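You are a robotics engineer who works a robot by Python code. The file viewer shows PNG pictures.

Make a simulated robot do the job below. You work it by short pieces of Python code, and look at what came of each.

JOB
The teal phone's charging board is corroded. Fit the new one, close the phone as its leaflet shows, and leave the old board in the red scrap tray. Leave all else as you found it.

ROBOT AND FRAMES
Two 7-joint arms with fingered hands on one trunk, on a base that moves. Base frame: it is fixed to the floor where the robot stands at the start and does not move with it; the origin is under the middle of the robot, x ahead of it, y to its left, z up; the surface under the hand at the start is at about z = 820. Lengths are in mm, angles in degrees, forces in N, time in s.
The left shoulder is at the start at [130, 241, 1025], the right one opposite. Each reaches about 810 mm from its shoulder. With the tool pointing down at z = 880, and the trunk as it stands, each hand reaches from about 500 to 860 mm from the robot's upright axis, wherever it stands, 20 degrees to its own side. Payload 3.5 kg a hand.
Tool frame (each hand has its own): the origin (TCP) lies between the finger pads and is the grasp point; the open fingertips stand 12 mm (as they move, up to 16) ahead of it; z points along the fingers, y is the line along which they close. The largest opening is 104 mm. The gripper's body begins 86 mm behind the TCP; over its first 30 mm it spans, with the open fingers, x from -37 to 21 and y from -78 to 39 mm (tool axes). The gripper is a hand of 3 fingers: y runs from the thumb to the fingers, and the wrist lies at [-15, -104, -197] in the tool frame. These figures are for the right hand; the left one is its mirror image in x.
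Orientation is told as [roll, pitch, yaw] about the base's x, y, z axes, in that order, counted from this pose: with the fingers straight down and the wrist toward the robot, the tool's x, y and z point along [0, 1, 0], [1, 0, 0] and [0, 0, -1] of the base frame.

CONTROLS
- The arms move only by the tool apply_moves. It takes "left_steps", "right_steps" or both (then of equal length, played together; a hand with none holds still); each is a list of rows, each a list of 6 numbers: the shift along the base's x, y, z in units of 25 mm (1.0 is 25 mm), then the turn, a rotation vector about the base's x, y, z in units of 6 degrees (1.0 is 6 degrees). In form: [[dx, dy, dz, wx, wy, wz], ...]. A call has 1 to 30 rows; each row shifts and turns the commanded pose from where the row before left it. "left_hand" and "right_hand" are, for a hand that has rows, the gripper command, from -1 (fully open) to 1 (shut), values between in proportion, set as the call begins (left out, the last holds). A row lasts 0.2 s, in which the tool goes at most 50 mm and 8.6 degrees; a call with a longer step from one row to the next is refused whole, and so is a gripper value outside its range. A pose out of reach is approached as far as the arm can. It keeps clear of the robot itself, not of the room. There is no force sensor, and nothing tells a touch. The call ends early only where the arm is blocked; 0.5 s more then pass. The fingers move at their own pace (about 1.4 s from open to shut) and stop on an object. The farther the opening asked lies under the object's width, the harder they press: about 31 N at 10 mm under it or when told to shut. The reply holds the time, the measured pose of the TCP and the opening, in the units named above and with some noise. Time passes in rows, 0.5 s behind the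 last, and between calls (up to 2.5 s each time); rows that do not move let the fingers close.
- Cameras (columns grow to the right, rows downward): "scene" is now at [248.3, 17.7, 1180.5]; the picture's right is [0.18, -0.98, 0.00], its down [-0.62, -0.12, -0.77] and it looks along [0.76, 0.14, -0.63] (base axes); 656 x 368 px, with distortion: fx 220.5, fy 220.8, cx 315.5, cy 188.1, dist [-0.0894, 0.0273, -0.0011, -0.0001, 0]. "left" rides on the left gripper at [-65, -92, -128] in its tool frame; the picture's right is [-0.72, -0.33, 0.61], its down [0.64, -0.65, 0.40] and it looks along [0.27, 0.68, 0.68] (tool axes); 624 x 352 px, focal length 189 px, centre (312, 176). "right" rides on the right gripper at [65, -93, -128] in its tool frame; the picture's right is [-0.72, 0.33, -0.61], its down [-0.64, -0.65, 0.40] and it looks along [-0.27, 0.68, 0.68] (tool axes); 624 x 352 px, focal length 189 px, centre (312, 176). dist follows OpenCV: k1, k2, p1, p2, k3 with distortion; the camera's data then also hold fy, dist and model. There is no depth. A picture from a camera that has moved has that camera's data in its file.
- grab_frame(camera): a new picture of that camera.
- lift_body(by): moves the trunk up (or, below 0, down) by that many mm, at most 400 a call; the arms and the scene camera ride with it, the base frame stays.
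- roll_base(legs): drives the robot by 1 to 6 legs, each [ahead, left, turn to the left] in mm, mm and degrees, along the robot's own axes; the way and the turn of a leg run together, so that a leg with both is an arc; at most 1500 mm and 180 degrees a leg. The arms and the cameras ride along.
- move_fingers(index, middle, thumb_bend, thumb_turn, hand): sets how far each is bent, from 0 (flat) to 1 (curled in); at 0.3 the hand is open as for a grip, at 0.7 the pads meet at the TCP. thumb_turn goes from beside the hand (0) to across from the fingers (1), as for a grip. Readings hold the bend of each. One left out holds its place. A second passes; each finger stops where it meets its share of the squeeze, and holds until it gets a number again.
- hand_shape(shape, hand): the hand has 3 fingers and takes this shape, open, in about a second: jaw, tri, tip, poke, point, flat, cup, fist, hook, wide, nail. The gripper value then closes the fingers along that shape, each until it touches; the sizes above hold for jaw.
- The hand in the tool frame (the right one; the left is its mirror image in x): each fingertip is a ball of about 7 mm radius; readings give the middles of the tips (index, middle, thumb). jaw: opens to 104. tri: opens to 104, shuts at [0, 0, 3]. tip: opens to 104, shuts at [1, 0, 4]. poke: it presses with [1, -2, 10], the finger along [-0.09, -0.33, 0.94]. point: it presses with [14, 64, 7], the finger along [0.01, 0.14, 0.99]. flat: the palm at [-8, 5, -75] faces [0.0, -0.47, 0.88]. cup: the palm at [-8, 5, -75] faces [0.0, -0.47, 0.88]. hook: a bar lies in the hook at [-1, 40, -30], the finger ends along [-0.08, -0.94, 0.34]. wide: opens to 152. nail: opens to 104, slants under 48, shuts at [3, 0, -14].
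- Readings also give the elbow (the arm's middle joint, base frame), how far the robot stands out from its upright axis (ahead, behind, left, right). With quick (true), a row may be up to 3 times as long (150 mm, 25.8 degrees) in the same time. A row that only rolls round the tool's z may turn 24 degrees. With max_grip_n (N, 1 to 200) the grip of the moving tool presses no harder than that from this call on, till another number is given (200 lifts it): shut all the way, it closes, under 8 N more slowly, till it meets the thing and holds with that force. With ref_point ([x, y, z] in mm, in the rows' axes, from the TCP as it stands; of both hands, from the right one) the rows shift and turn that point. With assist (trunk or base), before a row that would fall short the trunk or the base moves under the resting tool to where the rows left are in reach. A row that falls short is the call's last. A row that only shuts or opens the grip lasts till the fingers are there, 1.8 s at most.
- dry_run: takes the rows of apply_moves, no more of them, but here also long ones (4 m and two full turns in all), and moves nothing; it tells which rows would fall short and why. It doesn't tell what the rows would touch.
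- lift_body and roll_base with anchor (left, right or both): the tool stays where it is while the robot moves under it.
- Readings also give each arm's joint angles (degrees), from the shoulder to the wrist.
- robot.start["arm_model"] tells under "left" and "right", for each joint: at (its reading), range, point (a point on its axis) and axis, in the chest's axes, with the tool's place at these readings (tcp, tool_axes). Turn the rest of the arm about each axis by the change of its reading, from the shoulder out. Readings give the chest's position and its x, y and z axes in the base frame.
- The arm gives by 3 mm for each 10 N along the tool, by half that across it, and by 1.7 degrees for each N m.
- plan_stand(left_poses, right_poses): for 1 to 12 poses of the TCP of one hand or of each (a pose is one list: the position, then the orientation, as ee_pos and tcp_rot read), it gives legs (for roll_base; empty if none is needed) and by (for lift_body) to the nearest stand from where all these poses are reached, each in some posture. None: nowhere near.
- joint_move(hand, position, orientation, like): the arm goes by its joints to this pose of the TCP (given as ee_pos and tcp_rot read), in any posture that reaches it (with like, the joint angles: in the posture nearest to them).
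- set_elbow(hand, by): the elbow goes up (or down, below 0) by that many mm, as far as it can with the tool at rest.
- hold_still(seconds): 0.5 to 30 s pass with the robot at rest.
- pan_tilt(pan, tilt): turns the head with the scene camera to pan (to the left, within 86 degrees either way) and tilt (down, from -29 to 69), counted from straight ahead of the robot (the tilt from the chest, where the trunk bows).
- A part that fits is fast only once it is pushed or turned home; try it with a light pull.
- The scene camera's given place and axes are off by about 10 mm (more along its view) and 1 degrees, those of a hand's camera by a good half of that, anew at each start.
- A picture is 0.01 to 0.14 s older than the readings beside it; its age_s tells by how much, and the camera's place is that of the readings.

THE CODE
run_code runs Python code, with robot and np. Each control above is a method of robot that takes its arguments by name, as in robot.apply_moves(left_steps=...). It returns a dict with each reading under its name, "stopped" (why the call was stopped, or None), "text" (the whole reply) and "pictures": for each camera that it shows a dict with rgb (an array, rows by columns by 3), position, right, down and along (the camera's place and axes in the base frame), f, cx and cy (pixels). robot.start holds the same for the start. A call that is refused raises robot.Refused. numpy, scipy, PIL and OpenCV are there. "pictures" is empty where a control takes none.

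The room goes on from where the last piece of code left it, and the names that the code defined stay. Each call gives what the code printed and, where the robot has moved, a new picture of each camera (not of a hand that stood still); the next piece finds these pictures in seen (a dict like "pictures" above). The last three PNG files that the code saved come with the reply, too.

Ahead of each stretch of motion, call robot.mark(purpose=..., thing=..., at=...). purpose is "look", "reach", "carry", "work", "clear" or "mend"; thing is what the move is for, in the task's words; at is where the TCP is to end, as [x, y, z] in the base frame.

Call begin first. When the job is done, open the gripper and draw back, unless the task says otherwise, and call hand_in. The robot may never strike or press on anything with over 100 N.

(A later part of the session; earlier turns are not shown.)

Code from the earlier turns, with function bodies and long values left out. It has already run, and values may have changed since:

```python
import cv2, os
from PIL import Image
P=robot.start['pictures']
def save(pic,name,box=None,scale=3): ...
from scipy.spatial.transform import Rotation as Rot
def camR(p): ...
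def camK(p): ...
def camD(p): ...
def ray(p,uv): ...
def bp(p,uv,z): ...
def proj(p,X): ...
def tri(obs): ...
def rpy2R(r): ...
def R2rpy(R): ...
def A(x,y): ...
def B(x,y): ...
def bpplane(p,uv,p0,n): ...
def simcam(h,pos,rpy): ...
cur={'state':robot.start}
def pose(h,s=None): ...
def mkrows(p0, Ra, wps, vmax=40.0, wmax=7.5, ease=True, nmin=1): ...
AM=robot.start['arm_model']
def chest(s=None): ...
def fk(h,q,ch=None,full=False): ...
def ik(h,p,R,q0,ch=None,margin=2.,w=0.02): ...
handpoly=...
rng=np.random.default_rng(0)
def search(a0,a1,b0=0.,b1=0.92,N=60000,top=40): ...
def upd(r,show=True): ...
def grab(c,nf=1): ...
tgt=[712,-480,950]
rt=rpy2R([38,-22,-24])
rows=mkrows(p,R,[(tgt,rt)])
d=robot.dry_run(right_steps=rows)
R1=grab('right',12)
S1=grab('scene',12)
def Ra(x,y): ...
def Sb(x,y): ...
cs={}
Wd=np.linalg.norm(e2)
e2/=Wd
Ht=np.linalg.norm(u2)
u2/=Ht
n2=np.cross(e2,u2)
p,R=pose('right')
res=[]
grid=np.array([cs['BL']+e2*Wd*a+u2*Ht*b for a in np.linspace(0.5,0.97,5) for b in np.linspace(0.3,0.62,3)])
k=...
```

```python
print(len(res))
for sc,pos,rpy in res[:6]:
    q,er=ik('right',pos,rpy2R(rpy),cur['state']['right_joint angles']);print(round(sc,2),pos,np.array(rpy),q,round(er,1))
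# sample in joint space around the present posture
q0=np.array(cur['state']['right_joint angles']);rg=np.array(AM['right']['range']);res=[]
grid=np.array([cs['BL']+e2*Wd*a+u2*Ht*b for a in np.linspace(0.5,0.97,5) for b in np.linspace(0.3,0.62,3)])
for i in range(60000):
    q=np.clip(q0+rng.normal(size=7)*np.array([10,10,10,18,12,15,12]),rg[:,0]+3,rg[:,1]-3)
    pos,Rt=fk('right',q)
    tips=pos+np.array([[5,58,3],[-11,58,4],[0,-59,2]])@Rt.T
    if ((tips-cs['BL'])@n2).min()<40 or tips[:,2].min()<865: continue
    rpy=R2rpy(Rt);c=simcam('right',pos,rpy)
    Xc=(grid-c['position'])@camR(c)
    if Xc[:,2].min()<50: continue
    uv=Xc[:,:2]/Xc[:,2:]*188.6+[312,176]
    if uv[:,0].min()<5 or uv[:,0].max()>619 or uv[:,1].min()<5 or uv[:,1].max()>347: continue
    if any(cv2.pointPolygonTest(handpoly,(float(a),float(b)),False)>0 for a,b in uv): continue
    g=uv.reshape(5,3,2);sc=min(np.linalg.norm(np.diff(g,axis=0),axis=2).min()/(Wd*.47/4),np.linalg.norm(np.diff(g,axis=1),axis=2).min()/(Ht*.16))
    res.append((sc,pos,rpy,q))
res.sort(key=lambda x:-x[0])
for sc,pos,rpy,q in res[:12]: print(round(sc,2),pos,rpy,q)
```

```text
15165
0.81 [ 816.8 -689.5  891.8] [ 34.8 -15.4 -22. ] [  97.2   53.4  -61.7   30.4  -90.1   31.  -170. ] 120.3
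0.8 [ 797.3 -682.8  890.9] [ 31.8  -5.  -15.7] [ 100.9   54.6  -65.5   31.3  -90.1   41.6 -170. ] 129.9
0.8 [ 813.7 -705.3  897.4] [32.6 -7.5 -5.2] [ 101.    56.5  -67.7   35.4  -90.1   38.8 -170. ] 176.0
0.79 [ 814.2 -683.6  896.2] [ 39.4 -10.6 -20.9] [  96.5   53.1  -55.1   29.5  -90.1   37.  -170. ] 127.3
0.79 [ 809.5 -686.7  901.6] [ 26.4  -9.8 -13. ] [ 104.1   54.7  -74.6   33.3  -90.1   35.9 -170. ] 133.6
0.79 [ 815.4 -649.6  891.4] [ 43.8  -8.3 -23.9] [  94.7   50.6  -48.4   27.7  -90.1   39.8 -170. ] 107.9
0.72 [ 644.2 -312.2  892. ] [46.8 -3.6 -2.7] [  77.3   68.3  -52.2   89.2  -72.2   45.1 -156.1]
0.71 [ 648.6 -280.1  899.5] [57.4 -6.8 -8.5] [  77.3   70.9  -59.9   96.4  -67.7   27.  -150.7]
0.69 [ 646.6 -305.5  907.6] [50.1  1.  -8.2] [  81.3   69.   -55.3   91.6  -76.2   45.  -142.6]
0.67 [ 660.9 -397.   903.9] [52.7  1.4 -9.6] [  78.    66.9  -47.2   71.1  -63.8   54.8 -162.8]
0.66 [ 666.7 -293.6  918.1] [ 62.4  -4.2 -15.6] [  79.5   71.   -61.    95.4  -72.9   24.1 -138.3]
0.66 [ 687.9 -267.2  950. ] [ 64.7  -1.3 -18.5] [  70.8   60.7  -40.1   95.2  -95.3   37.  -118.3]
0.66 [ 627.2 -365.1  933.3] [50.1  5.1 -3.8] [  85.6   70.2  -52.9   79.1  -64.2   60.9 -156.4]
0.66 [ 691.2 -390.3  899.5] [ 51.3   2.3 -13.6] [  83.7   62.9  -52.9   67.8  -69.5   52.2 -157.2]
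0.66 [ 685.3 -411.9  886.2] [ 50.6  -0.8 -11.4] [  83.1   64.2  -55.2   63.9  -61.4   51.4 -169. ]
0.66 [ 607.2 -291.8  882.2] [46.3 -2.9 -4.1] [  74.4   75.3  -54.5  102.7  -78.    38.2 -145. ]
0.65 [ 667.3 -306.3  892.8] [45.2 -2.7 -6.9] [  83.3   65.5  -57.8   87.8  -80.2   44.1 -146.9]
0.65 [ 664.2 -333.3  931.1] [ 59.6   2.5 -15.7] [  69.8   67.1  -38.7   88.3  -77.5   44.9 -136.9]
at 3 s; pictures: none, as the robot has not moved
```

```python
def Sc(x,y): return (255+x/7-0.5,125+y/7-0.5)
pts=dict(phNear=(bp(S1,Sc(213,585),838)),phFar=bp(S1,Sc(195,295),838),coverStand=bp(S1,Sc(550,205),828),s2=bp(S1,Sc(485,310),828),s3=bp(S1,Sc(725,295),828),s4=bp(S1,Sc(522,415),828),s5=bp(S1,Sc(552,498),828),board=bp(S1,Sc(880,400),830),cab=bp(S1,Sc(1040,450),828),tray=bp(S1,Sc(1135,125),830),spud=bp(S1,Sc(880,555),825))
for k,v in pts.items(): print(k,v)
TH=19.
def chest_at(x,y,th):
    c,Rc=chest(robot.start);Rz=Rot.from_euler('z',th,degrees=True).as_matrix()
    return Rz@c+np.array([x,y,0]),Rz@Rc
def marg(h,q):
    rg=np.array(AM[h]['range']);return np.minimum(q-rg[:,0],rg[:,1]-q).min()
tests=[('phNear',0),('phNear',90),('phMid',90),('phMid',0),('coverStand',0),('s5',0),('s3',0),('board',0),('cab',90),('tray',0),('spud',0)]
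pts['phMid']=(pts['phNear']+pts['phFar'])/2
for (fw,lf,th) in [(0,0,19),(60,0,19),(120,0,19),(60,-60,19),(120,-60,19),(60,0,30),(120,0,30)]:
    x=fw*np.cos(np.radians(TH))-lf*np.sin(np.radians(TH));y=fw*np.sin(np.radians(TH))+lf*np.cos(np.radians(TH))
    ch=chest_at(x,y,th);print('base',fw,lf,th)
    for nme,yw in tests:
        q,er=ik('right',pts[nme]+[0,0,12],rpy2R([0,0,TH+yw]),robot.start['right_joint angles'],ch)
        print('   ',nme,yw,q.round(),round(er,1))
```

```text
phNear [578.5 147.8 838. ]
phFar [735.  202.1 838. ]
coverStand [847.1  73.2 828. ]
s2 [760.  89. 828.]
s3 [789.1  -6.2 828. ]
s4 [694.9  65.  828. ]
s5 [650.9  48.5 828. ]
board [726. -66. 830.]
cab [ 709.2 -123.4  828. ]
tray [ 977. -202.  830.]
spud [645.4 -63.7 825. ]
base 0 0 19
    phNear 0 [  98.   22.  -75.  104. -132.   95. -106.] 0.0
    phNear 90 [ 148.   18. -145.  110.  -92.    1. -170.] 95.6
    phMid 90 [ 126.    9. -145.   49. -162.  -58.  -96.] 58.3
    phMid 0 [ 100.   16.  -75.   81. -132.   84. -118.] 0.0
    coverStand 0 [ 108.    4.  -78.   12. -108.   55. -170.] 6.6
    s5 0 [  95.   39.  -71.  104. -130.   85. -120.] 0.0
    s3 0 [  97.   35.  -67.   68. -123.   70. -148.] 0.0
    board 0 [  93.   52.  -66.   94. -122.   73. -140.] 0.0
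    cab 90 [ 141.   56. -145.  112. -125.   16. -170.] 187.9
    tray 0 [ 111.   36. -106.   32.  -90.   36. -170.] 91.8
    spud 0 [  91.   60.  -67.  115. -124.   78. -126.] 0.0
base 60 0 19
    phNear 0 [  97.   23.  -74.  118. -132.  103.  -97.] 0.0
    phNear 90 [ 151.   20. -144.  119.  -90.    4. -170.] 75.5
    phMid 90 [ 146.   17. -145.  107.  -92.    1. -170.] 103.3
    phMid 0 [  99.   21.  -75.   98. -133.   92. -109.] 0.0
    coverStand 0 [ 100.   25.  -70.   60. -125.   69. -146.] 0.0
    s5 0 [  93.   44.  -70.  119. -130.   91. -112.] 0.0
    s3 0 [  94.   45.  -67.   90. -124.   74. -138.] 0.0
    board 0 [  91.   62.  -66.  110. -121.   75. -132.] 0.0
    cab 90 [ 146.   60. -145.  123. -120.   29. -170.] 183.0
    tray 0 [ 114.   44. -106.   43.  -90.   42. -170.] 60.1
    spud 0 [  91.   68.  -69.  130. -123.   79. -119.] 0.0
base 120 0 19
    phNear 0 [  96.   23.  -75.  130. -130.  111.  -87.] 0.0
    phNear 90 [ 146.   30. -131.  127.  -90.   19. -170.] 54.9
    phMid 90 [ 150.   19. -145.  116.  -90.    2. -170.] 83.1
    phMid 0 [  98.   23.  -75.  113. -132.  100. -100.] 0.0
    coverStand 0 [  96.   36.  -70.   83. -127.   76. -135.] 0.0
    s5 0 [  92.   48.  -70.  133. -129.   96. -104.] 0.0
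    s3 0 [  92.   54.  -67.  107. -124.   78. -130.] 0.0
    board 0 [  91.   71.  -68.  125. -121.   76. -125.] 0.0
    cab 90 [ 151.   63. -145.  133. -115.   39. -170.] 178.2
    tray 0 [ 117.   53. -106.   56.  -90.   46. -170.] 35.2
    spud 0 [  92.   76.  -70.  142. -122.   80. -113.] 2.8
base 60 -60 19
    phNear 0 [  99.   12.  -77.  109. -133.  104.  -94.] 0.0
    phNear 90 [ 135.   22. -120.  112.  -90.   26. -170.] 67.0
    phMid 90 [ 138.   15. -131.  101.  -90.   13. -170.] 98.2
    phMid 0 [ 101.   10.  -77.   90. -134.   93. -107.] 0.0
    coverStand 0 [ 101.   18.  -72.   57. -127.   70. -141.] 0.0
    s5 0 [  95.   33.  -73.  116. -132.   95. -106.] 0.0
    s3 0 [  96.   38.  -70.   90. -128.   78. -131.] 0.0
    board 0 [  92.   53.  -68.  112. -126.   81. -124.] 0.0
    cab 90 [ 147.   54. -145.  124. -115.   25. -170.] 155.9
    tray 0 [ 113.   40. -102.   42.  -90.   46. -170.] 38.4
    spud 0 [  91.   56.  -69.  130. -127.   89. -111.] 0.0
base 120 -60 19
    phNear 0 [  98.   11.  -77.  120. -131.  112.  -84.] 0.0
    phNear 90 [ 129.   27. -110.  119.  -90.   36. -170.] 43.1
    phMid 90 [ 136.   20. -123.  109.  -90.   22. -170.] 75.7
    phMid 0 [  99.   12.  -77.  104. -133.  101.  -97.] 0.0
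    coverStand 0 [  98.   28.  -72.   81. -130.   78. -129.] 0.0
    s5 0 [  94.   35.  -73.  129. -131.  102.  -97.] 0.0
    s3 0 [  94.   46.  -69.  107. -128.   83. -123.] 0.0
    board 0 [  91.   60.  -68.  127. -125.   84. -117.] 0.0
    cab 90 [ 151.   57. -145.  134. -112.   33. -170.] 147.4
    tray 0 [ 115.   50. -101.   56.  -90.   50. -170.] 11.8
    spud 0 [  91.   61.  -69.  142. -125.   93. -104.] 5.7
base 60 0 30
    phNear 0 [  94.   40.  -71.  130. -130.  107.  -92.] 0.0
    phNear 90 [ 154.   40. -145.  127.  -93.   17. -170.] 66.8
    phMid 90 [ 148.   37. -145.  116.  -96.   13. -170.] 94.3
    phMid 0 [  96.   39.  -71.  112. -131.   97. -105.] 0.0
    coverStand 0 [  95.   47.  -67.   78. -125.   72. -140.] 0.0
    s5 0 [  91.   65.  -68.  130. -127.   89. -107.] 0.0
    s3 0 [  91.   67.  -67.  101. -121.   72. -134.] 0.0
    board 0 [  95.   84.  -73.  119. -117.   68. -130.] 0.0
    cab 90 [ 153.   75. -145.  130. -116.   51. -170.] 204.8
    tray 0 [ 120.   63. -112.   51.  -90.   43. -170.] 53.0
    spud 0 [  97.   92.  -77.  138. -120.   72. -118.] 0.0
base 120 0 30
    phNear 0 [  98.   38.  -75.  141. -125.  113.  -78.] 0.0
    phNear 90 [ 157.   43. -145.  135.  -91.   19. -170.] 46.5
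    phMid 90 [ 152.   39. -145.  124.  -94.   16. -170.] 74.4
    phMid 0 [  95.   40.  -71.  125. -130.  104.  -96.] 0.0
    coverStand 0 [  93.   57.  -67.   97. -125.   76. -131.] 0.0
    s5 0 [  92.   68.  -69.  142. -125.   93. -100.] 5.8
    s3 0 [  92.   76.  -70.  117. -120.   73. -126.] 0.0
    board 0 [  99.   94.  -78.  132. -117.   68. -125.] 0.0
    cab 90 [ 159.   79. -145.  140. -109.   62. -170.] 200.0
    tray 0 [ 129.   72. -119.   64.  -90.   45. -170.] 33.5
    spud 0 [  97.   99.  -75.  142. -113.   71. -122.] 27.6
at 3 s; pictures: none, as the robot has not moved
```

```python
import time
def ikall(h,p,R,ch,N=14):
    rg=np.array(AM[h]['range']);out=[]
    for i in range(N):
        q0=np.array([rng.uniform(40,120),rng.uniform(10,70),rng.uniform(-90,0),rng.uniform(50,120),rng.uniform(-150,150),rng.uniform(-100,100),rng.uniform(-160,160)])
        q,er=ik(h,p,R,q0,ch,margin=4,w=0.005)
        if er<1.5: out.append(q)
    return out
fw,lf,th=110,0,19
ch=chest_at(fw*np.cos(np.radians(TH)),fw*np.sin(np.radians(TH)),th)
t0=time.time()
for h in ['right','left']:
  for nme in ['phMid','s3']:
    for yw in [-135,-90,-45,0,45,90,135]:
        o=ikall(h,pts[nme]+[0,0,12],rpy2R([0,0,TH+yw]),ch,N=10)
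        seenk={}
        for q in o:
            k=(q[5]>0,q[4]>0)
            if k not in seenk or marg(h,q)>marg(h,seenk[k]): seenk[k]=q
        print(h,nme,yw,[q.round().tolist() for q in seenk.values()])
print(time.time()-t0)
```

```text
right phMid -135 []
right phMid -90 [[124.0, -6.0, -111.0, 66.0, 99.0, -111.0, 155.0]]
right phMid -45 [[140.0, 0.0, -124.0, 94.0, -87.0, 81.0, -50.0], [114.0, 9.0, -92.0, 94.0, 66.0, -111.0, 125.0]]
right phMid 0 [[109.0, 24.0, -87.0, 110.0, 55.0, -90.0, 85.0]]
right phMid 45 [[102.0, 34.0, -79.0, 107.0, 70.0, -66.0, 30.0], [107.0, 35.0, -84.0, 107.0, -108.0, 62.0, -149.0]]
right phMid 90 [[119.0, 29.0, -103.0, 86.0, -55.0, 54.0, 136.0], [84.0, 21.0, -48.0, 86.0, 85.0, -89.0, -35.0]]
right phMid 135 [[105.0, 13.0, -78.0, 56.0, -61.0, 97.0, 93.0], [94.0, 8.0, -54.0, 56.0, 97.0, -109.0, -83.0]]
right s3 -135 [[120.0, -19.0, 130.0, 34.0, -156.0, -103.0, 126.0], [121.0, 5.0, -138.0, 34.0, -60.0, 111.0, -28.0], [121.0, 5.0, -138.0, 34.0, 120.0, -111.0, 152.0], [120.0, -19.0, 130.0, 34.0, 24.0, 103.0, -54.0]]
right s3 -90 [[128.0, 21.0, -122.0, 75.0, 89.0, -99.0, 136.0], [128.0, 21.0, -123.0, 75.0, -90.0, 99.0, -44.0]]
right s3 -45 [[121.0, 40.0, -105.0, 99.0, -117.0, 90.0, -76.0], [107.0, 41.0, -87.0, 98.0, 53.0, -99.0, 98.0], [63.0, -19.0, 11.0, 99.0, 132.0, 104.0, -163.0]]
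right s3 0 [[101.0, 54.0, -79.0, 104.0, 59.0, -72.0, 52.0]]
right s3 45 [[115.0, 56.0, -98.0, 89.0, -77.0, 52.0, 164.0], [108.0, 56.0, -88.0, 89.0, 99.0, -56.0, -15.0]]
right s3 90 [[100.0, 40.0, -70.0, 58.0, -68.0, 88.0, 108.0], [100.0, 40.0, -71.0, 58.0, 113.0, -88.0, -72.0]]
right s3 135 []
left phMid -135 [[103.0, -8.0, -68.0, 35.0, 106.0, -100.0, -88.0], [110.0, -7.0, -90.0, 35.0, -51.0, 93.0, 88.0]]
left phMid -90 [[118.0, 14.0, -101.0, 77.0, -57.0, 52.0, 143.0], [101.0, 13.0, -75.0, 77.0, 98.0, -69.0, -30.0]]
left phMid -45 [[129.0, 14.0, -112.0, 97.0, -98.0, 43.0, -134.0], [115.0, 17.0, -95.0, 97.0, 73.0, -57.0, 42.0]]
left phMid 0 [[122.0, 5.0, -102.0, 95.0, 66.0, -79.0, 95.0], [118.0, 6.0, -96.0, 95.0, -118.0, 84.0, -87.0]]
left phMid 45 [[134.0, -16.0, -119.0, 73.0, -84.0, 88.0, -54.0], [121.0, -11.0, -101.0, 73.0, 76.0, -103.0, 125.0]]
left phMid 90 []
left phMid 135 []
left s3 -135 []
left s3 -90 []
left s3 -45 []
left s3 0 []
left s3 45 []
left s3 90 []
left s3 135 []
53.22201466560364
at 3 s; pictures: none, as the robot has not moved
```

```python
p,R=pose('right')
for tgt,r_ in [([661,-397,910],[52.7,1.4,-9.6]),([648,-305,910],[50,0,-8]),([688,-267,950],[64.7,-1.3,-18.5])]:
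    c=simcam('right',tgt,r_);print(c['position'],proj(c,grid[[0,2,12,14]]).round().tolist())
    Rt=rpy2R(r_);tips=np.array(tgt)+np.array([[5,58,3],[-11,58,4],[0,-59,2]])@Rt.T;print((tips-cs['BL'])@n2,tips[:,2])
```

```text
[ 561.2 -446.8 1042.8] [[375.0, 127.0], [363.0, 60.0], [505.0, 92.0], [501.0, 22.0]]
[ 87.2  84.6 178.4] [910.7 897.4 910.2]
[ 547.3 -351.  1043.5] [[444.0, 124.0], [440.0, 53.0], [579.0, 96.0], [584.0, 23.0]]
[ 72.   69.5 163.2] [911.9 899.  908.7]
[ 568.1 -323.3 1061.8] [[459.0, 130.0], [430.0, 68.0], [580.0, 68.0], [553.0, 6.0]]
[ 53.7  49.3 133.1] [954.6 939.7 947.8]
at 3 s; pictures: none, as the robot has not moved
```

```python
def go(h,wps,mark=None,hand=None,vmax=40.,wmax=7.5,check=True,show=True,p0=None,**kw):
    p,R=p0 if p0 is not None else pose(h)
    rows=mkrows(p,R,wps,vmax,wmax)
    if check:
        d=robot.dry_run(**{h+'_steps':rows})
        if 'every row is in reach' not in d['text']:
            print('DRY:',d['text']);return None
    if mark: robot.mark(purpose=mark[0],thing=mark[1],at=[float(x) for x in wps[-1][0]])
    a={h+'_steps':rows}
    if hand is not None: a[h+'_hand']=hand
    return upd(robot.apply_moves(**a,**kw),show)
r=go('right',[([664,-400,912],rpy2R([52.7,0,-10]))],mark=('look','leaflet'))
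R2=grab('right',12);S2=grab('scene',8)
save(R2,'a.png',(180,0,560,260),4)
save(R2,'b.png',(350,10,520,135),9)
```

```text
t 4.6 stopped None
  left [500.6, 299.7, 975.1] [0.0, 0.0, 0.0] w 103.9 jaw q [81.5, 55.1, -21.0, 126.5, 69.3, -115.3, 46.3]
  right [663.5, -401.9, 910.4] [52.5, -0.1, -9.7] w 103.4 jaw q [81.1, 68.2, -51.4, 71.3, -61.2, 53.2, -164.5]
at 5 s; pictures: scene, right, a.png, b.png
```

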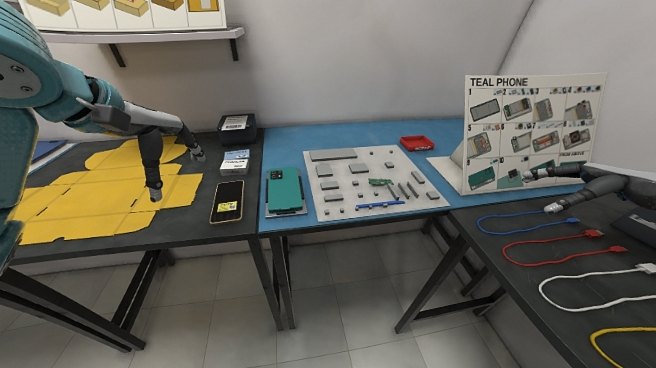

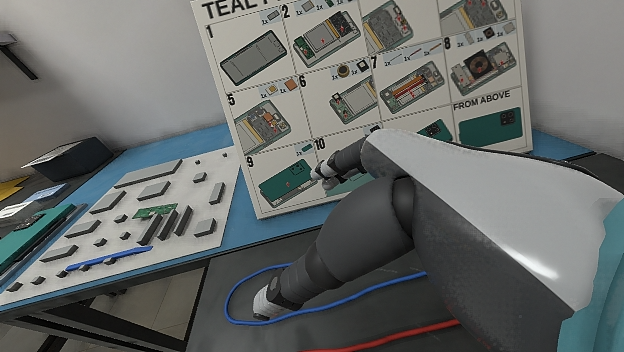

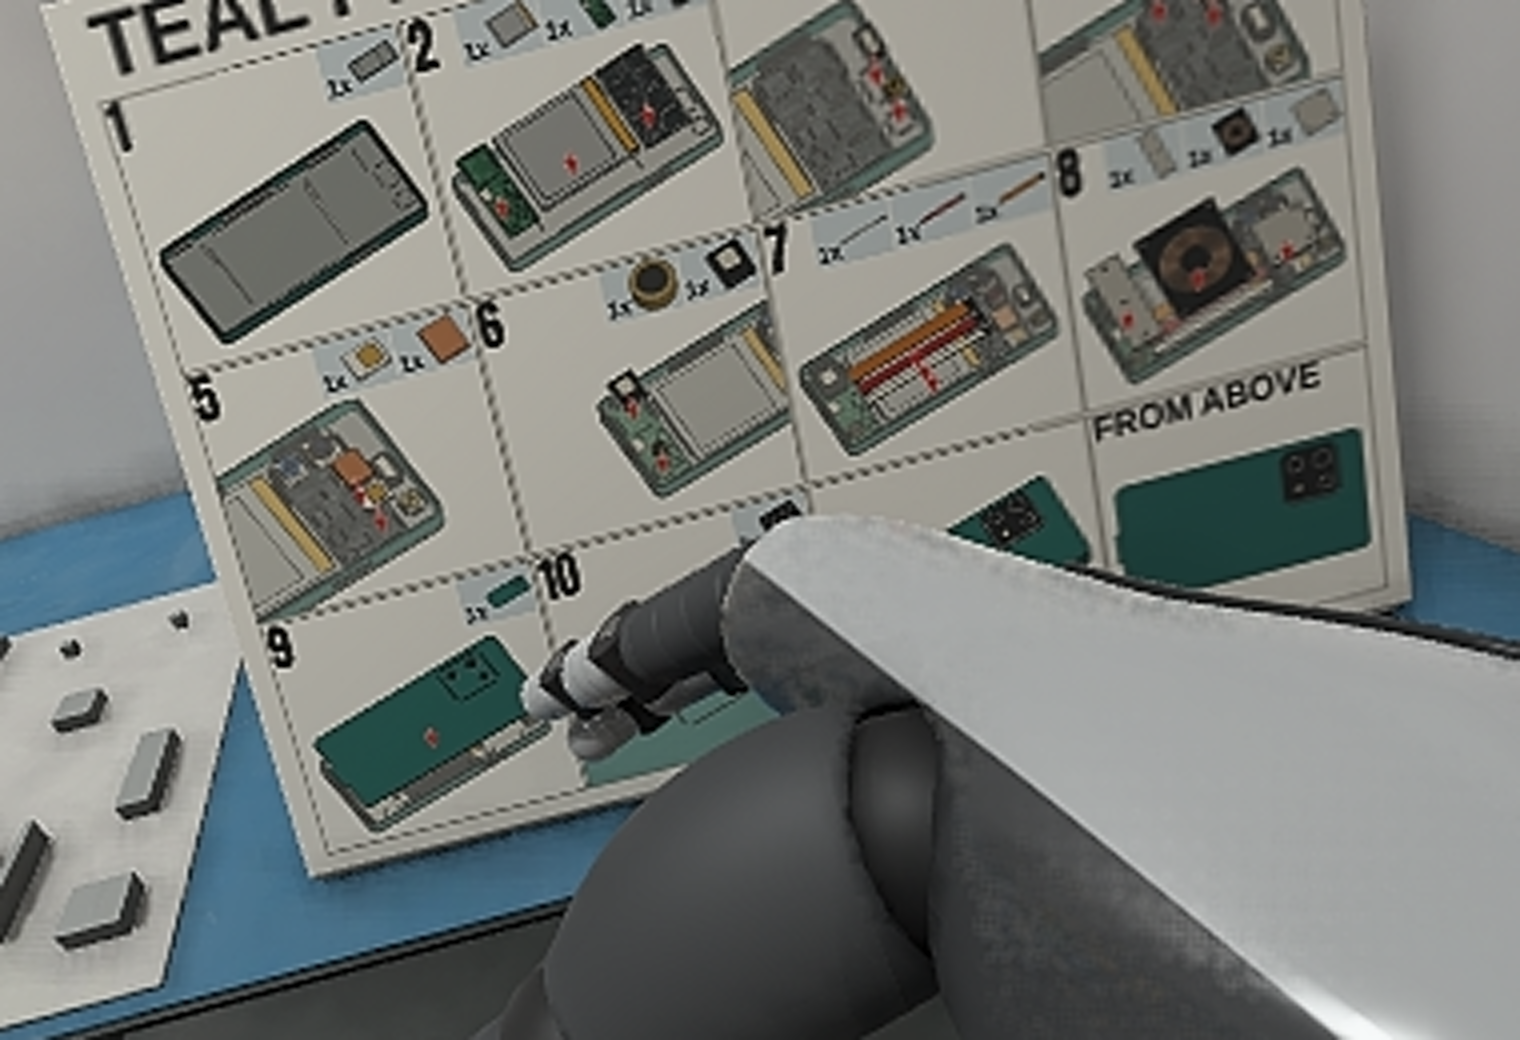

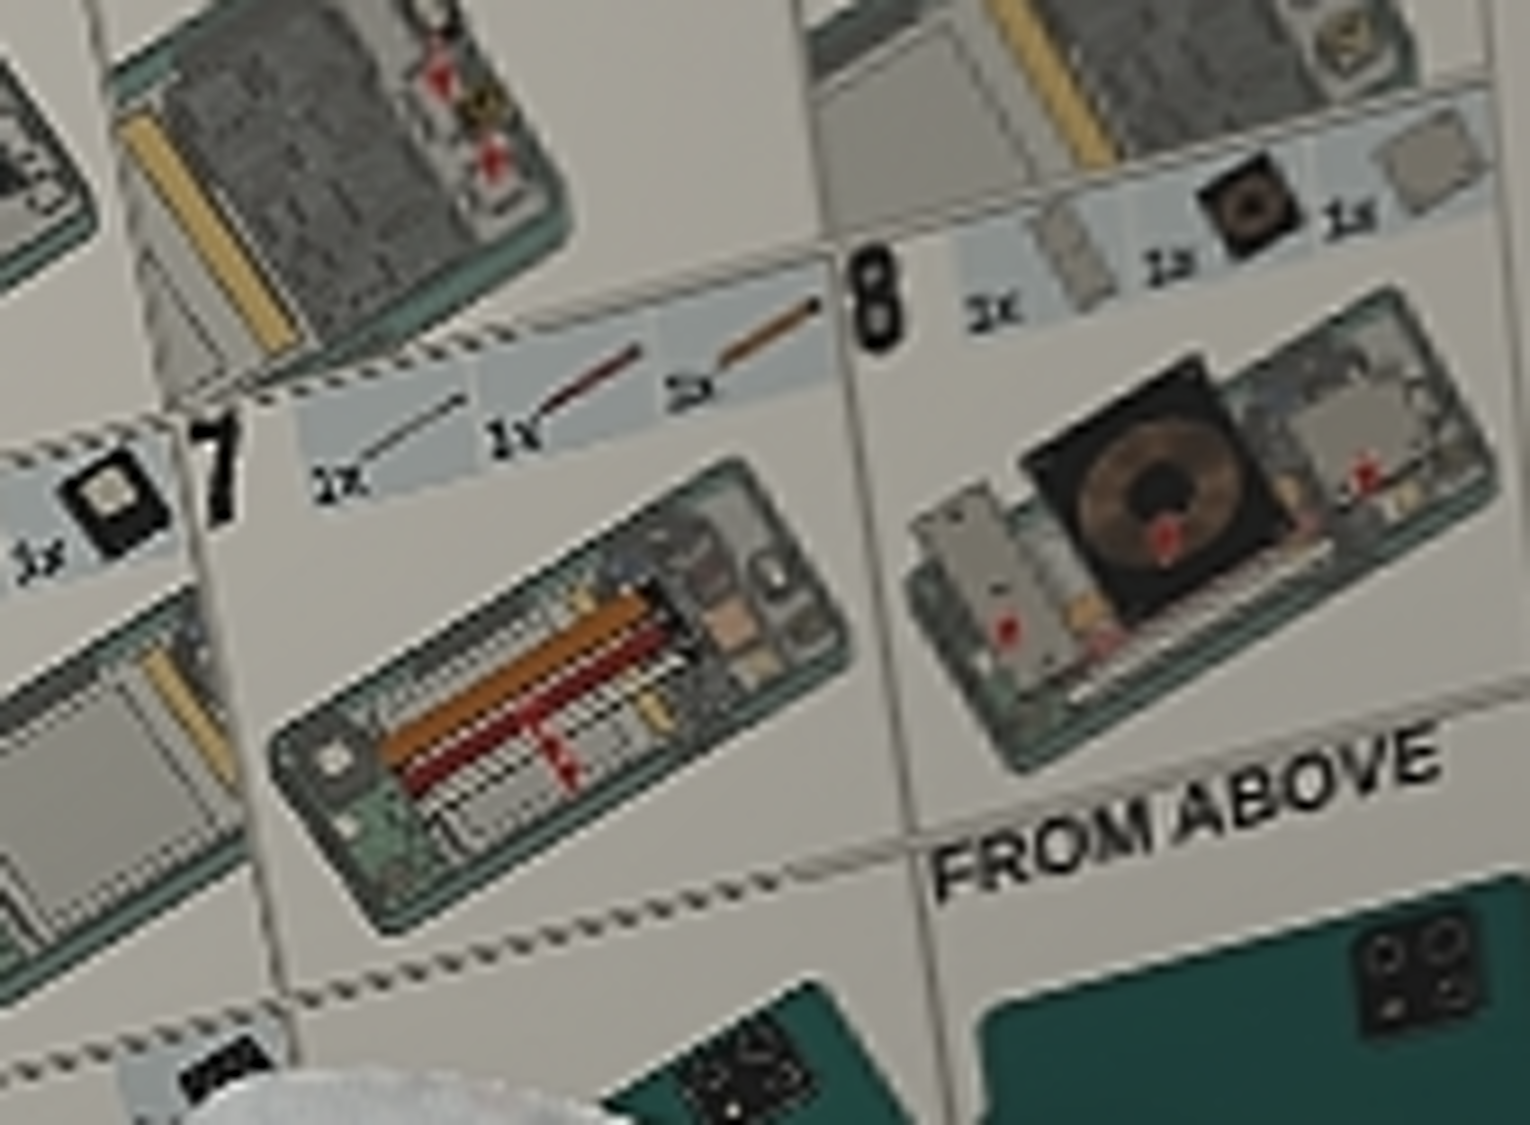

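```python
def handpts(h,p,R):
    s=1 if h=='right' else -1
    loc=np.array([[5,74,11],[-11,74,11],[0,-68,11],[64,-93,-131],[85,-93,-131],[64,-115,-131],[-37,39,-100],[21,39,-100],[-37,-78,-100],[21,-78,-100],[-15,-104,-197]],float)*[s,1,1]
    return p+loc@R.T
q0=np.array(cur['state']['right_joint angles'])
for tgt,r_ in [([520,-260,980],[0,0,0]),([520,-260,1000],[0,0,10]),([540,-220,1000],[0,0,20])]:
    q1,er=ik('right',np.array(tgt,float),rpy2R(r_),[95,60,-72,110,60,-75,55]);print(tgt,q1,er)
    for f in np.linspace(0,1,11):
        p,R=fk('right',q0+(q1-q0)*f);hp=handpts('right',p,R)
        print('  ',p.round(),'minz',hp[:,2].min().round(),'leaf',((hp-cs['BL'])@n2).min().round())
print(robot.plan_stand(right_poses=[[657,175,850,0,0,109],[590,150,850,0,0,19],[847,73,850,0,0,19],[726,-66,850,0,0,19],[709,-123,850,0,0,109],[977,-202,870,0,0,0]]))
```

```text
[520, -260, 980] [113.   61.5 -62.7 123.4  76.9 -96.8  57.5] 0.004131549724658953
   [ 662. -401.  911.] minz 895.0 leaf 69.0
   [ 694. -360. 1018.] minz 989.0 leaf 83.0
   [ 707. -353. 1117.] minz 1030.0 leaf 112.0
   [ 713. -370. 1184.] minz 1073.0 leaf 141.0
   [ 719. -394. 1210.] minz 1102.0 leaf 157.0
   [ 724. -405. 1197.] minz 1079.0 leaf 157.0
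   [ 721. -394. 1158.] minz 1048.0 leaf 147.0
   [ 700. -361. 1105.] minz 1045.0 leaf 136.0
   [ 657. -319. 1054.] minz 1018.0 leaf 133.0
   [ 595. -281. 1011.] minz 982.0 leaf 144.0
   [ 520. -260.  980.] minz 969.0 leaf 178.0
[520, -260, 1000] [113.9  62.2 -60.1 119.6  82.6 -93.8  45.2] 0.004073218218538012
   [ 662. -401.  911.] minz 895.0 leaf 69.0
   [ 693. -362. 1021.] minz 992.0 leaf 86.0
   [ 706. -358. 1122.] minz 1037.0 leaf 118.0
   [ 711. -379. 1192.] minz 1081.0 leaf 150.0
   [ 716. -406. 1221.] minz 1110.0 leaf 168.0
   [ 722. -420. 1211.] minz 1093.0 leaf 168.0
   [ 721. -409. 1173.] minz 1062.0 leaf 158.0
   [ 703. -375. 1123.] minz 1057.0 leaf 146.0
   [ 661. -330. 1072.] minz 1038.0 leaf 142.0
   [ 598. -287. 1030.] minz 1001.0 leaf 153.0
   [ 520. -260. 1000.] minz 989.0 leaf 186.0
[540, -220, 1000] [113.3  55.4 -61.  114.4  83.3 -90.3  38. ] 0.004865168668725854
   [ 662. -401.  911.] minz 895.0 leaf 69.0
   [ 695. -359. 1018.] minz 989.0 leaf 82.0
   [ 710. -351. 1115.] minz 1031.0 leaf 109.0
   [ 719. -368. 1184.] minz 1073.0 leaf 136.0
   [ 728. -390. 1213.] minz 1103.0 leaf 149.0
   [ 739. -400. 1203.] minz 1089.0 leaf 145.0
   [ 741. -385. 1167.] minz 1057.0 leaf 131.0
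   [ 725. -347. 1117.] minz 1051.0 leaf 118.0
   [ 684. -297. 1068.] minz 1036.0 leaf 113.0
   [ 620. -250. 1027.] minz 999.0 leaf 124.0
   [ 540. -220. 1000.] minz 989.0 leaf 158.0
{'stopped': None, 'text': 'legs: [[225.0, 0.0, 0.0], [0.0, 0.0, 15.0]]\nby: 0.0', 'legs': [[225.0, 0.0, 0.0], [0.0, 0.0, 15.0]], 'by': 0.0, 'pictures': {}}
at 5 s; pictures: scene
```

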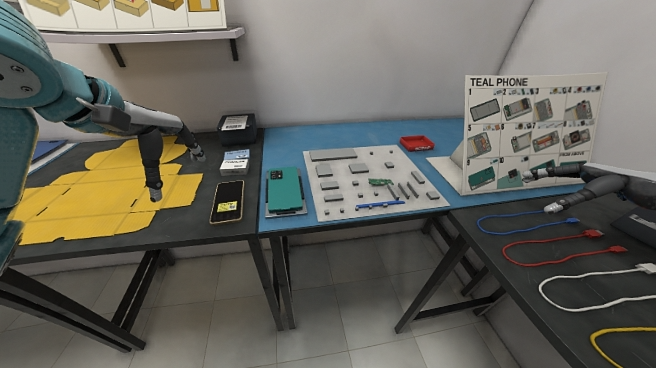

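```python
print(bp(S2,(447,212),820),bp(S2,(575,365),820),bp(S2,(258,233),820),bp(S2,(10,265),820))
print('legs',bp(S2,(283,330),0),bp(S2,(398,332),0),bp(S2,(135,352),0))
tests=[('phNear',0),('phNear',90),('phMid',90),('phFar',0),('phFar',90),('coverStand',0),('s5',0),('s3',0),('s3',90),('board',0),('cab',90),('tray',0),('tray',-30)]
for (fw,lf,th) in [(120,-30,15),(150,-30,19),(180,-30,19),(150,-70,19),(180,-70,19),(150,-70,25)]:
    x=fw*np.cos(np.radians(TH))-lf*np.sin(np.radians(TH));y=fw*np.sin(np.radians(TH))+lf*np.cos(np.radians(TH))
    ch=chest_at(x,y,th);print('base',fw,lf,th,round(x),round(y))
    for nme,yw in tests:
        q,er=ik('right',pts[nme]+[0,0,12],rpy2R([0,0,TH+yw]),[100,40,-75,100,70,-80,60-yw*1.1],ch)
        print('   ',nme,yw,q.round(),round(er,1))
```

```text
[ 649.7 -220.3  820. ] [ 375.1 -313.   820. ] [513.9 188.6 820. ] [349.4 621.3 820. ]
legs [573.2 237.7   0. ] [ 660.7 -310.7    0. ] [341.9 879.7   0. ]
base 120 -30 15 123 11
    phNear 0 [ 105.   13.  -83.  121.   53. -104.   97.] 0.0
    phNear 90 [ 93.  24. -68. 105.  91. -73. -17.] 0.0
    phMid 90 [ 94.  16. -65.  81.  94. -77. -33.] 0.0
    phFar 0 [106.   8. -84.  82.  53. -83.  70.] 0.0
    phFar 90 [ 99.   2. -61.  45.  93. -82. -55.] 0.0
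    coverStand 0 [104.  25. -81.  76.  57. -71.  49.] 0.0
    s5 0 [101.  37. -80. 127.  52. -94.  82.] 0.0
    s3 0 [101.  44. -78. 103.  56. -76.  56.] 0.0
    s3 90 [ 95.  30. -58.  58. 101. -91. -67.] 0.0
    board 0 [ 98.  59. -76. 122.  57. -78.  60.] 0.0
    cab 90 [ 88.  59. -60.  91. 113. -87. -63.] 0.0
    tray 0 [104.  34. -67.  28.  78. -60. -13.] 0.1
    tray -30 [107.  36. -82.  42.  63. -63.  36.] 0.0
base 150 -30 19 152 20
    phNear 0 [ 104.   16.  -82.  130.   56. -110.  105.] 0.0
    phNear 90 [ 92.  33. -68. 117.  90. -71.  -9.] 0.0
    phMid 90 [ 93.  27. -66.  96.  93. -75. -25.] 0.0
    phFar 0 [105.  17. -83.  96.  52. -89.  77.] 0.0
    phFar 90 [ 96.  16. -63.  69.  94. -79. -42.] 0.0
    coverStand 0 [102.  37. -80.  92.  55. -76.  56.] 0.0
    s5 0 [100.  44. -78. 138.  53. -99.  88.] 0.0
    s3 0 [ 99.  55. -77. 115.  56. -79.  60.] 0.0
    s3 90 [ 91.  45. -58.  77. 106. -87. -60.] 0.0
    board 0 [ 97.  70. -75. 133.  58. -79.  64.] 0.0
    cab 90 [ 90.  74. -66. 102. 119. -80. -64.] 0.0
    tray 0 [ 99.  54. -69.  56.  77. -61.   1.] 0.0
    tray -30 [105.  53. -81.  65.  60. -67.  45.] 0.0
base 180 -30 19 180 30
    phNear 0 [ 106.   14.  -83.  135.   59. -113.  112.] 0.0
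    phNear 90 [ 92.  34. -68. 124.  88. -71.  -3.] 0.0
    phMid 90 [ 93.  29. -67. 104.  92. -73. -19.] 0.0
    phFar 0 [105.  18. -82. 103.  52. -93.  82.] 0.0
    phFar 90 [ 94.  21. -64.  80.  94. -78. -35.] 0.0
    coverStand 0 [101.  41. -79. 101.  54. -78.  61.] 0.0
    s5 0 [  97.   42.  -76.  142.   54. -104.   91.] 6.5
    s3 0 [ 98.  58. -76. 122.  56. -81.  64.] 0.0
    s3 90 [ 89.  50. -60.  87. 108. -84. -56.] 0.0
    board 0 [ 97.  74. -75. 139.  58. -80.  66.] 0.0
    cab 90 [ 92.  80. -70. 109. 121. -77. -63.] 0.0
    tray 0 [ 97.  61. -70.  68.  77. -61.   6.] 0.0
    tray -30 [104.  60. -81.  76.  59. -69.  49.] 0.0
base 150 -70 19 165 -17
    phNear 0 [ 105.    8.  -83.  124.   55. -110.  106.] 0.0
    phNear 90 [ 93.  25. -68. 113.  86. -72.  -5.] 0.0
    phMid 90 [ 94.  20. -67.  92.  91. -74. -22.] 0.0
    phFar 0 [106.   9. -84.  90.  52. -89.  79.] 0.0
    phFar 90 [ 96.  10. -63.  64.  92. -78. -40.] 0.0
    coverStand 0 [103.  31. -81.  90.  54. -77.  60.] 0.0
    s5 0 [ 101.   35.  -80.  134.   52. -102.   92.] 0.0
    s3 0 [100.  48. -78. 115.  54. -82.  65.] 0.0
    s3 90 [ 91.  41. -59.  79. 104. -85. -54.] 0.0
    board 0 [ 98.  63. -75. 134.  56. -84.  70.] 0.0
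    cab 90 [ 89.  70. -65. 107. 117. -77. -56.] 0.0
    tray 0 [ 99.  54. -71.  65.  74. -62.  10.] 0.0
    tray -30 [105.  52. -82.  70.  58. -70.  52.] 0.0
base 180 -70 19 193 -8
    phNear 0 [ 106.    6.  -84.  128.   58. -113.  113.] 0.0
    phNear 90 [ 92.  26. -69. 120.  84. -72.   1.] 0.0
    phMid 90 [ 93.  22. -67. 101.  89. -73. -16.] 0.0
    phFar 0 [106.  11. -83.  97.  52. -93.  83.] 0.0
    phFar 90 [ 95.  14. -65.  76.  92. -77. -33.] 0.0
    coverStand 0 [102.  34. -80.  99.  53. -81.  65.] 0.0
    s5 0 [ 101.   34.  -80.  140.   53. -106.   98.] 0.0
    s3 0 [ 99.  51. -77. 122.  54. -85.  69.] 0.0
    s3 90 [ 90.  46. -60.  89. 106. -82. -50.] 0.0
    board 0 [ 97.  65. -75. 140.  56. -86.  74.] 0.0
    cab 90 [ 91.  76. -68. 114. 118. -74. -55.] 0.0
    tray 0 [ 98.  61. -72.  76.  74. -62.  15.] 0.0
    tray -30 [104.  58. -82.  81.  57. -73.  56.] 0.0
base 150 -70 25 165 -17
    phNear 0 [ 105.   16.  -83.  130.   58. -113.  111.] 0.0
    phNear 90 [ 92.  35. -67. 120.  86. -71.  -2.] 0.0
    phMid 90 [ 93.  30. -66. 101.  91. -73. -18.] 0.0
    phFar 0 [105.  19. -82.  98.  51. -92.  82.] 0.0
    phFar 90 [ 95.  22. -63.  76.  93. -77. -35.] 0.0
    coverStand 0 [102.  42. -79.  98.  54. -79.  62.] 0.0
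    s5 0 [ 100.   43.  -79.  141.   53. -104.   95.] 0.0
    s3 0 [ 98.  59. -76. 121.  55. -82.  67.] 0.0
    s3 90 [ 89.  53. -60.  87. 107. -82. -53.] 0.0
    board 0 [ 97.  74. -75. 139.  57. -83.  71.] 0.0
    cab 90 [ 94.  83. -72. 111. 121. -74. -60.] 0.0
    tray 0 [ 97.  66. -71.  71.  76. -61.  11.] 0.0
    tray -30 [103.  64. -80.  77.  58. -71.  53.] 0.0
at 5 s; pictures: none, as the robot has not moved
```

```python
tgt=[490,-300,955]
q1,er=ik('right',np.array(tgt,float),rpy2R([0,0,2]),[100,60,-72,120,60,-85,60]);print(q1,er)
robot.mark(purpose='reach',thing='back cover of the teal phone',at=tgt)
try:
    r=upd(robot.joint_move(hand='right',position=tgt,orientation=[0,0,2],like=[float(x) for x in q1]))
except robot.Refused as ex: print('refused',ex)
```

```text
[109.1  74.6 -61.8 130.1  79.5 -89.7  51.6] 0.0038621888684633957
t 8.8 stopped None
  left [500.6, 299.8, 975.0] [0.0, 0.0, 0.0] w 103.9 jaw q [80.3, 55.4, -21.1, 126.7, 68.7, -114.5, 46.1]
  right [489.4, -299.2, 954.9] [-0.3, -0.2, 2.0] w 104.1 jaw q [102.3, 73.9, -55.3, 130.7, 78.0, -91.2, 51.4]
at 9 s; pictures: scene, right
```

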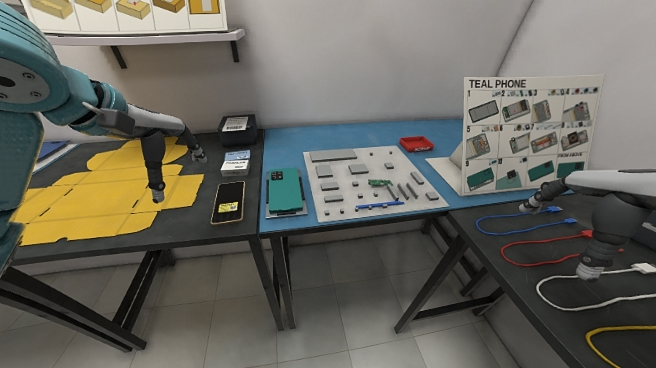

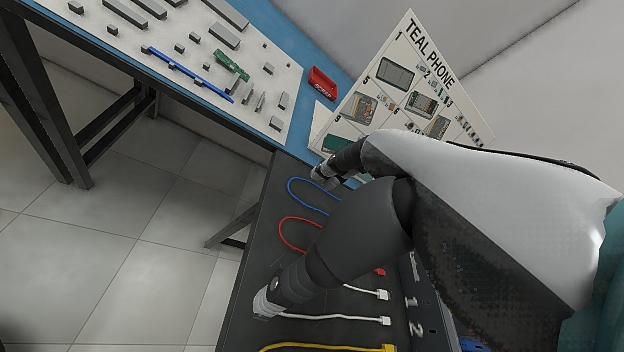

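```python
r=robot.grab_frame(camera='right');print(r.keys());print(r['text'])
rs=[robot.grab_frame(camera='right') for i in range(8)]
for r in rs: print(r.get('right_ee_pos'),r.get('right_tcp_rot'),r['pictures']['right']['position'],r['pictures']['right']['along'].tolist(),r.get('time_s'))
R3=grab('right',8)
robot.mark(purpose='reach',thing='back cover of the teal phone',at=[686,-133,955])
r=upd(robot.roll_base(legs=[[128,10,17]]));print(r['text'])
```

```text
dict_keys(['stopped', 'text', 'taken', 'pictures'])
taken
None None [ 393.3 -236.7 1082.7] [0.6974, -0.2469, -0.6728] None
None None [ 393.3 -236.7 1082.7] [0.6974, -0.2469, -0.6728] None
None None [ 393.3 -236.7 1082.7] [0.6974, -0.2469, -0.6728] None
None None [ 393.3 -236.7 1082.7] [0.6974, -0.2469, -0.6728] None
None None [ 393.3 -236.7 1082.7] [0.6974, -0.2469, -0.6728] None
None None [ 393.3 -236.7 1082.7] [0.6974, -0.2469, -0.6728] None
None None [ 393.3 -236.7 1082.7] [0.6974, -0.2469, -0.6728] None
None None [ 393.3 -236.7 1082.7] [0.6974, -0.2469, -0.6728] None
t 10.5 stopped None
  left [510.7, 461.7, 975.5] [-0.1, 0.0, 17.0] w 103.9 jaw q [80.2, 55.4, -21.1, 126.7, 68.7, -114.5, 46.1]
  right [676.5, -115.0, 955.2] [0.1, 0.1, 19.0] w 104.1 jaw q [102.2, 73.8, -55.2, 130.3, 78.4, -91.1, 51.2]
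time_s: 10.5
left_ee_pos: [510.7, 461.7, 975.5]
left_tcp_rot: [-0.1, 0.0, 17.0]
left_width: 103.9
left_shape: jaw
left_bend: [0.3, 0.3, 0.3, 0.97]
left_fingertips: [[-5.6, 58.1, 2.3], [10.4, 58.6, 4.6], [-0.6, -59.0, 1.9]]
left_joint angles: [80.2, 55.4, -21.1, 126.7, 68.7, -114.5, 46.1]
left_elbow: [267.3, 578.7, 971.1]
right_ee_pos: [676.5, -115.0, 955.2]
right_tcp_rot: [0.1, 0.1, 19.0]
right_width: 104.1
right_shape: jaw
right_bend: [0.3, 0.3, 0.3, 0.97]
right_fingertips: [[5.4, 57.9, 3.3], [-10.6, 58.5, 4.3], [-0.2, -58.9, 2.1]]
right_joint angles: [102.2, 73.8, -55.2, 130.3, 78.4, -91.1, 51.2]
right_elbow: [502.2, -401.9, 1030.0]
trunk travel left (down, up): [-128.0, 626.0]
robot x, y, heading: [120.7, 28.7, 17.0]
stands out: [576.0, 240.0, 561.0, 594.0]
chest position: [224.6, 61.3, 1035.0]
chest axes: [[0.9112, 0.2778, -0.3042], [-0.2917, 0.9565, -0.0002], [0.291, 0.0889, 0.9526]]
head pan, tilt: [10.5, 39.3]
at 10 s; pictures: scene, right, left
```

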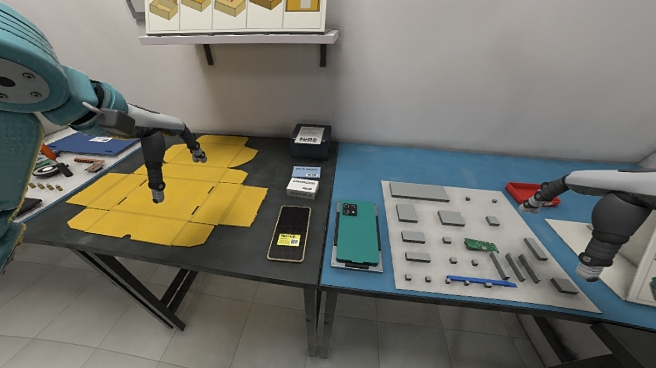

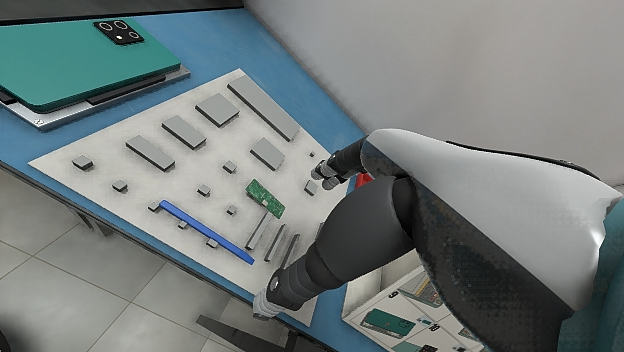

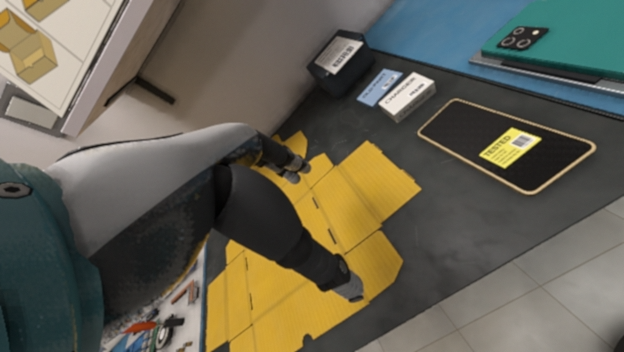

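```python
R4=grab('right',12);S4=grab('scene',12);L4=grab('left',12)
R0p=P['right']
TH=19.0
def Rz(a): return Rot.from_euler('z',a,degrees=True).as_matrix()
BO=np.array([650.,170.,0.])
def b2w(X): return np.asarray(X,float)@Rz(TH).T+BO
def w2b(X): return (np.asarray(X,float)-BO)@Rz(TH)
def ortho(p,z,ur,vr,res=0.5,interp=cv2.INTER_CUBIC):
    us=np.arange(ur[1],ur[0],-res)-res/2;vs=np.arange(vr[1],vr[0],-res)-res/2
    V,U=np.meshgrid(vs,us);X=b2w(np.stack([U,V,np.full_like(U,z)],-1).reshape(-1,3))
    Xc=(X-np.array(p['position']))@camR(p)
    if 'dist' in p: uv=proj(p,X)
    else: uv=Xc[:,:2]/Xc[:,2:]*p['f']+[p['cx'],p['cy']]
    uv[Xc[:,2]<=1]=-10
    uv=uv.reshape(U.shape+(2,)).astype(np.float32)
    return np.clip(cv2.remap(np.asarray(p['rgb'],np.float32),uv[...,0],uv[...,1],interp),0,255).astype(np.uint8)
def gridim(im,ur,vr,res,step=20,col=(255,255,0),lines=False):
    im=im.copy()
    for u in range(int(np.ceil(ur[0]/step))*step,int(ur[1])+1,step):
        y=int(round((ur[1]-u)/res-0.5));cv2.line(im,(0,y),(im.shape[1] if lines else 8,y),col,1);cv2.putText(im,str(u),(10,y+4),0,0.4,col,1)
        for v in range(int(np.ceil(vr[0]/step))*step,int(vr[1])+1,step):
            x=int(round((vr[1]-v)/res-0.5));cv2.drawMarker(im,(x,y),col,cv2.MARKER_CROSS,5,1)
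    for v in range(int(np.ceil(vr[0]/step))*step,int(vr[1])+1,step):
        x=int(round((vr[1]-v)/res-0.5));cv2.line(im,(x,0),(x,im.shape[0] if lines else 8),col,1);cv2.putText(im,str(v),(x-12,20),0,0.4,col,1)
    return im
def oshow(p,z,ur,vr,res,name=None,step=20):
    im=gridim(ortho(p,z,ur,vr,res),ur,vr,res,step)
    if name: Image.fromarray(im).save(name)
    return im
oshow(R4,828,(-140,260),(-480,80),0.4,'a.png')
oshow(R0p,828,(-140,260),(-480,80),0.4,'b.png')
oshow(S4,828,(-140,260),(-480,80),0.4,'c.png')
for nm,p_,s_ in [('R0',R0p,robot.start),('R4',R4,cur['state'])]:
    pt,Rt=pose('right',s_);print(Rt.T@(p_['position']-pt),np.round((Rt.T@camR(p_)).T,4).tolist())
```

```text
[  64.   -93.3 -131.4] [[-0.7201, 0.3272, -0.6119], [-0.6404, -0.6529, 0.4045], [-0.2671, 0.6831, 0.6797]]
[  63.8  -93.4 -128.7] [[-0.7202, 0.3253, -0.6128], [-0.6399, -0.6528, 0.4055], [-0.2682, 0.6841, 0.6783]]
at 10 s; pictures: a.png, b.png, c.png
```

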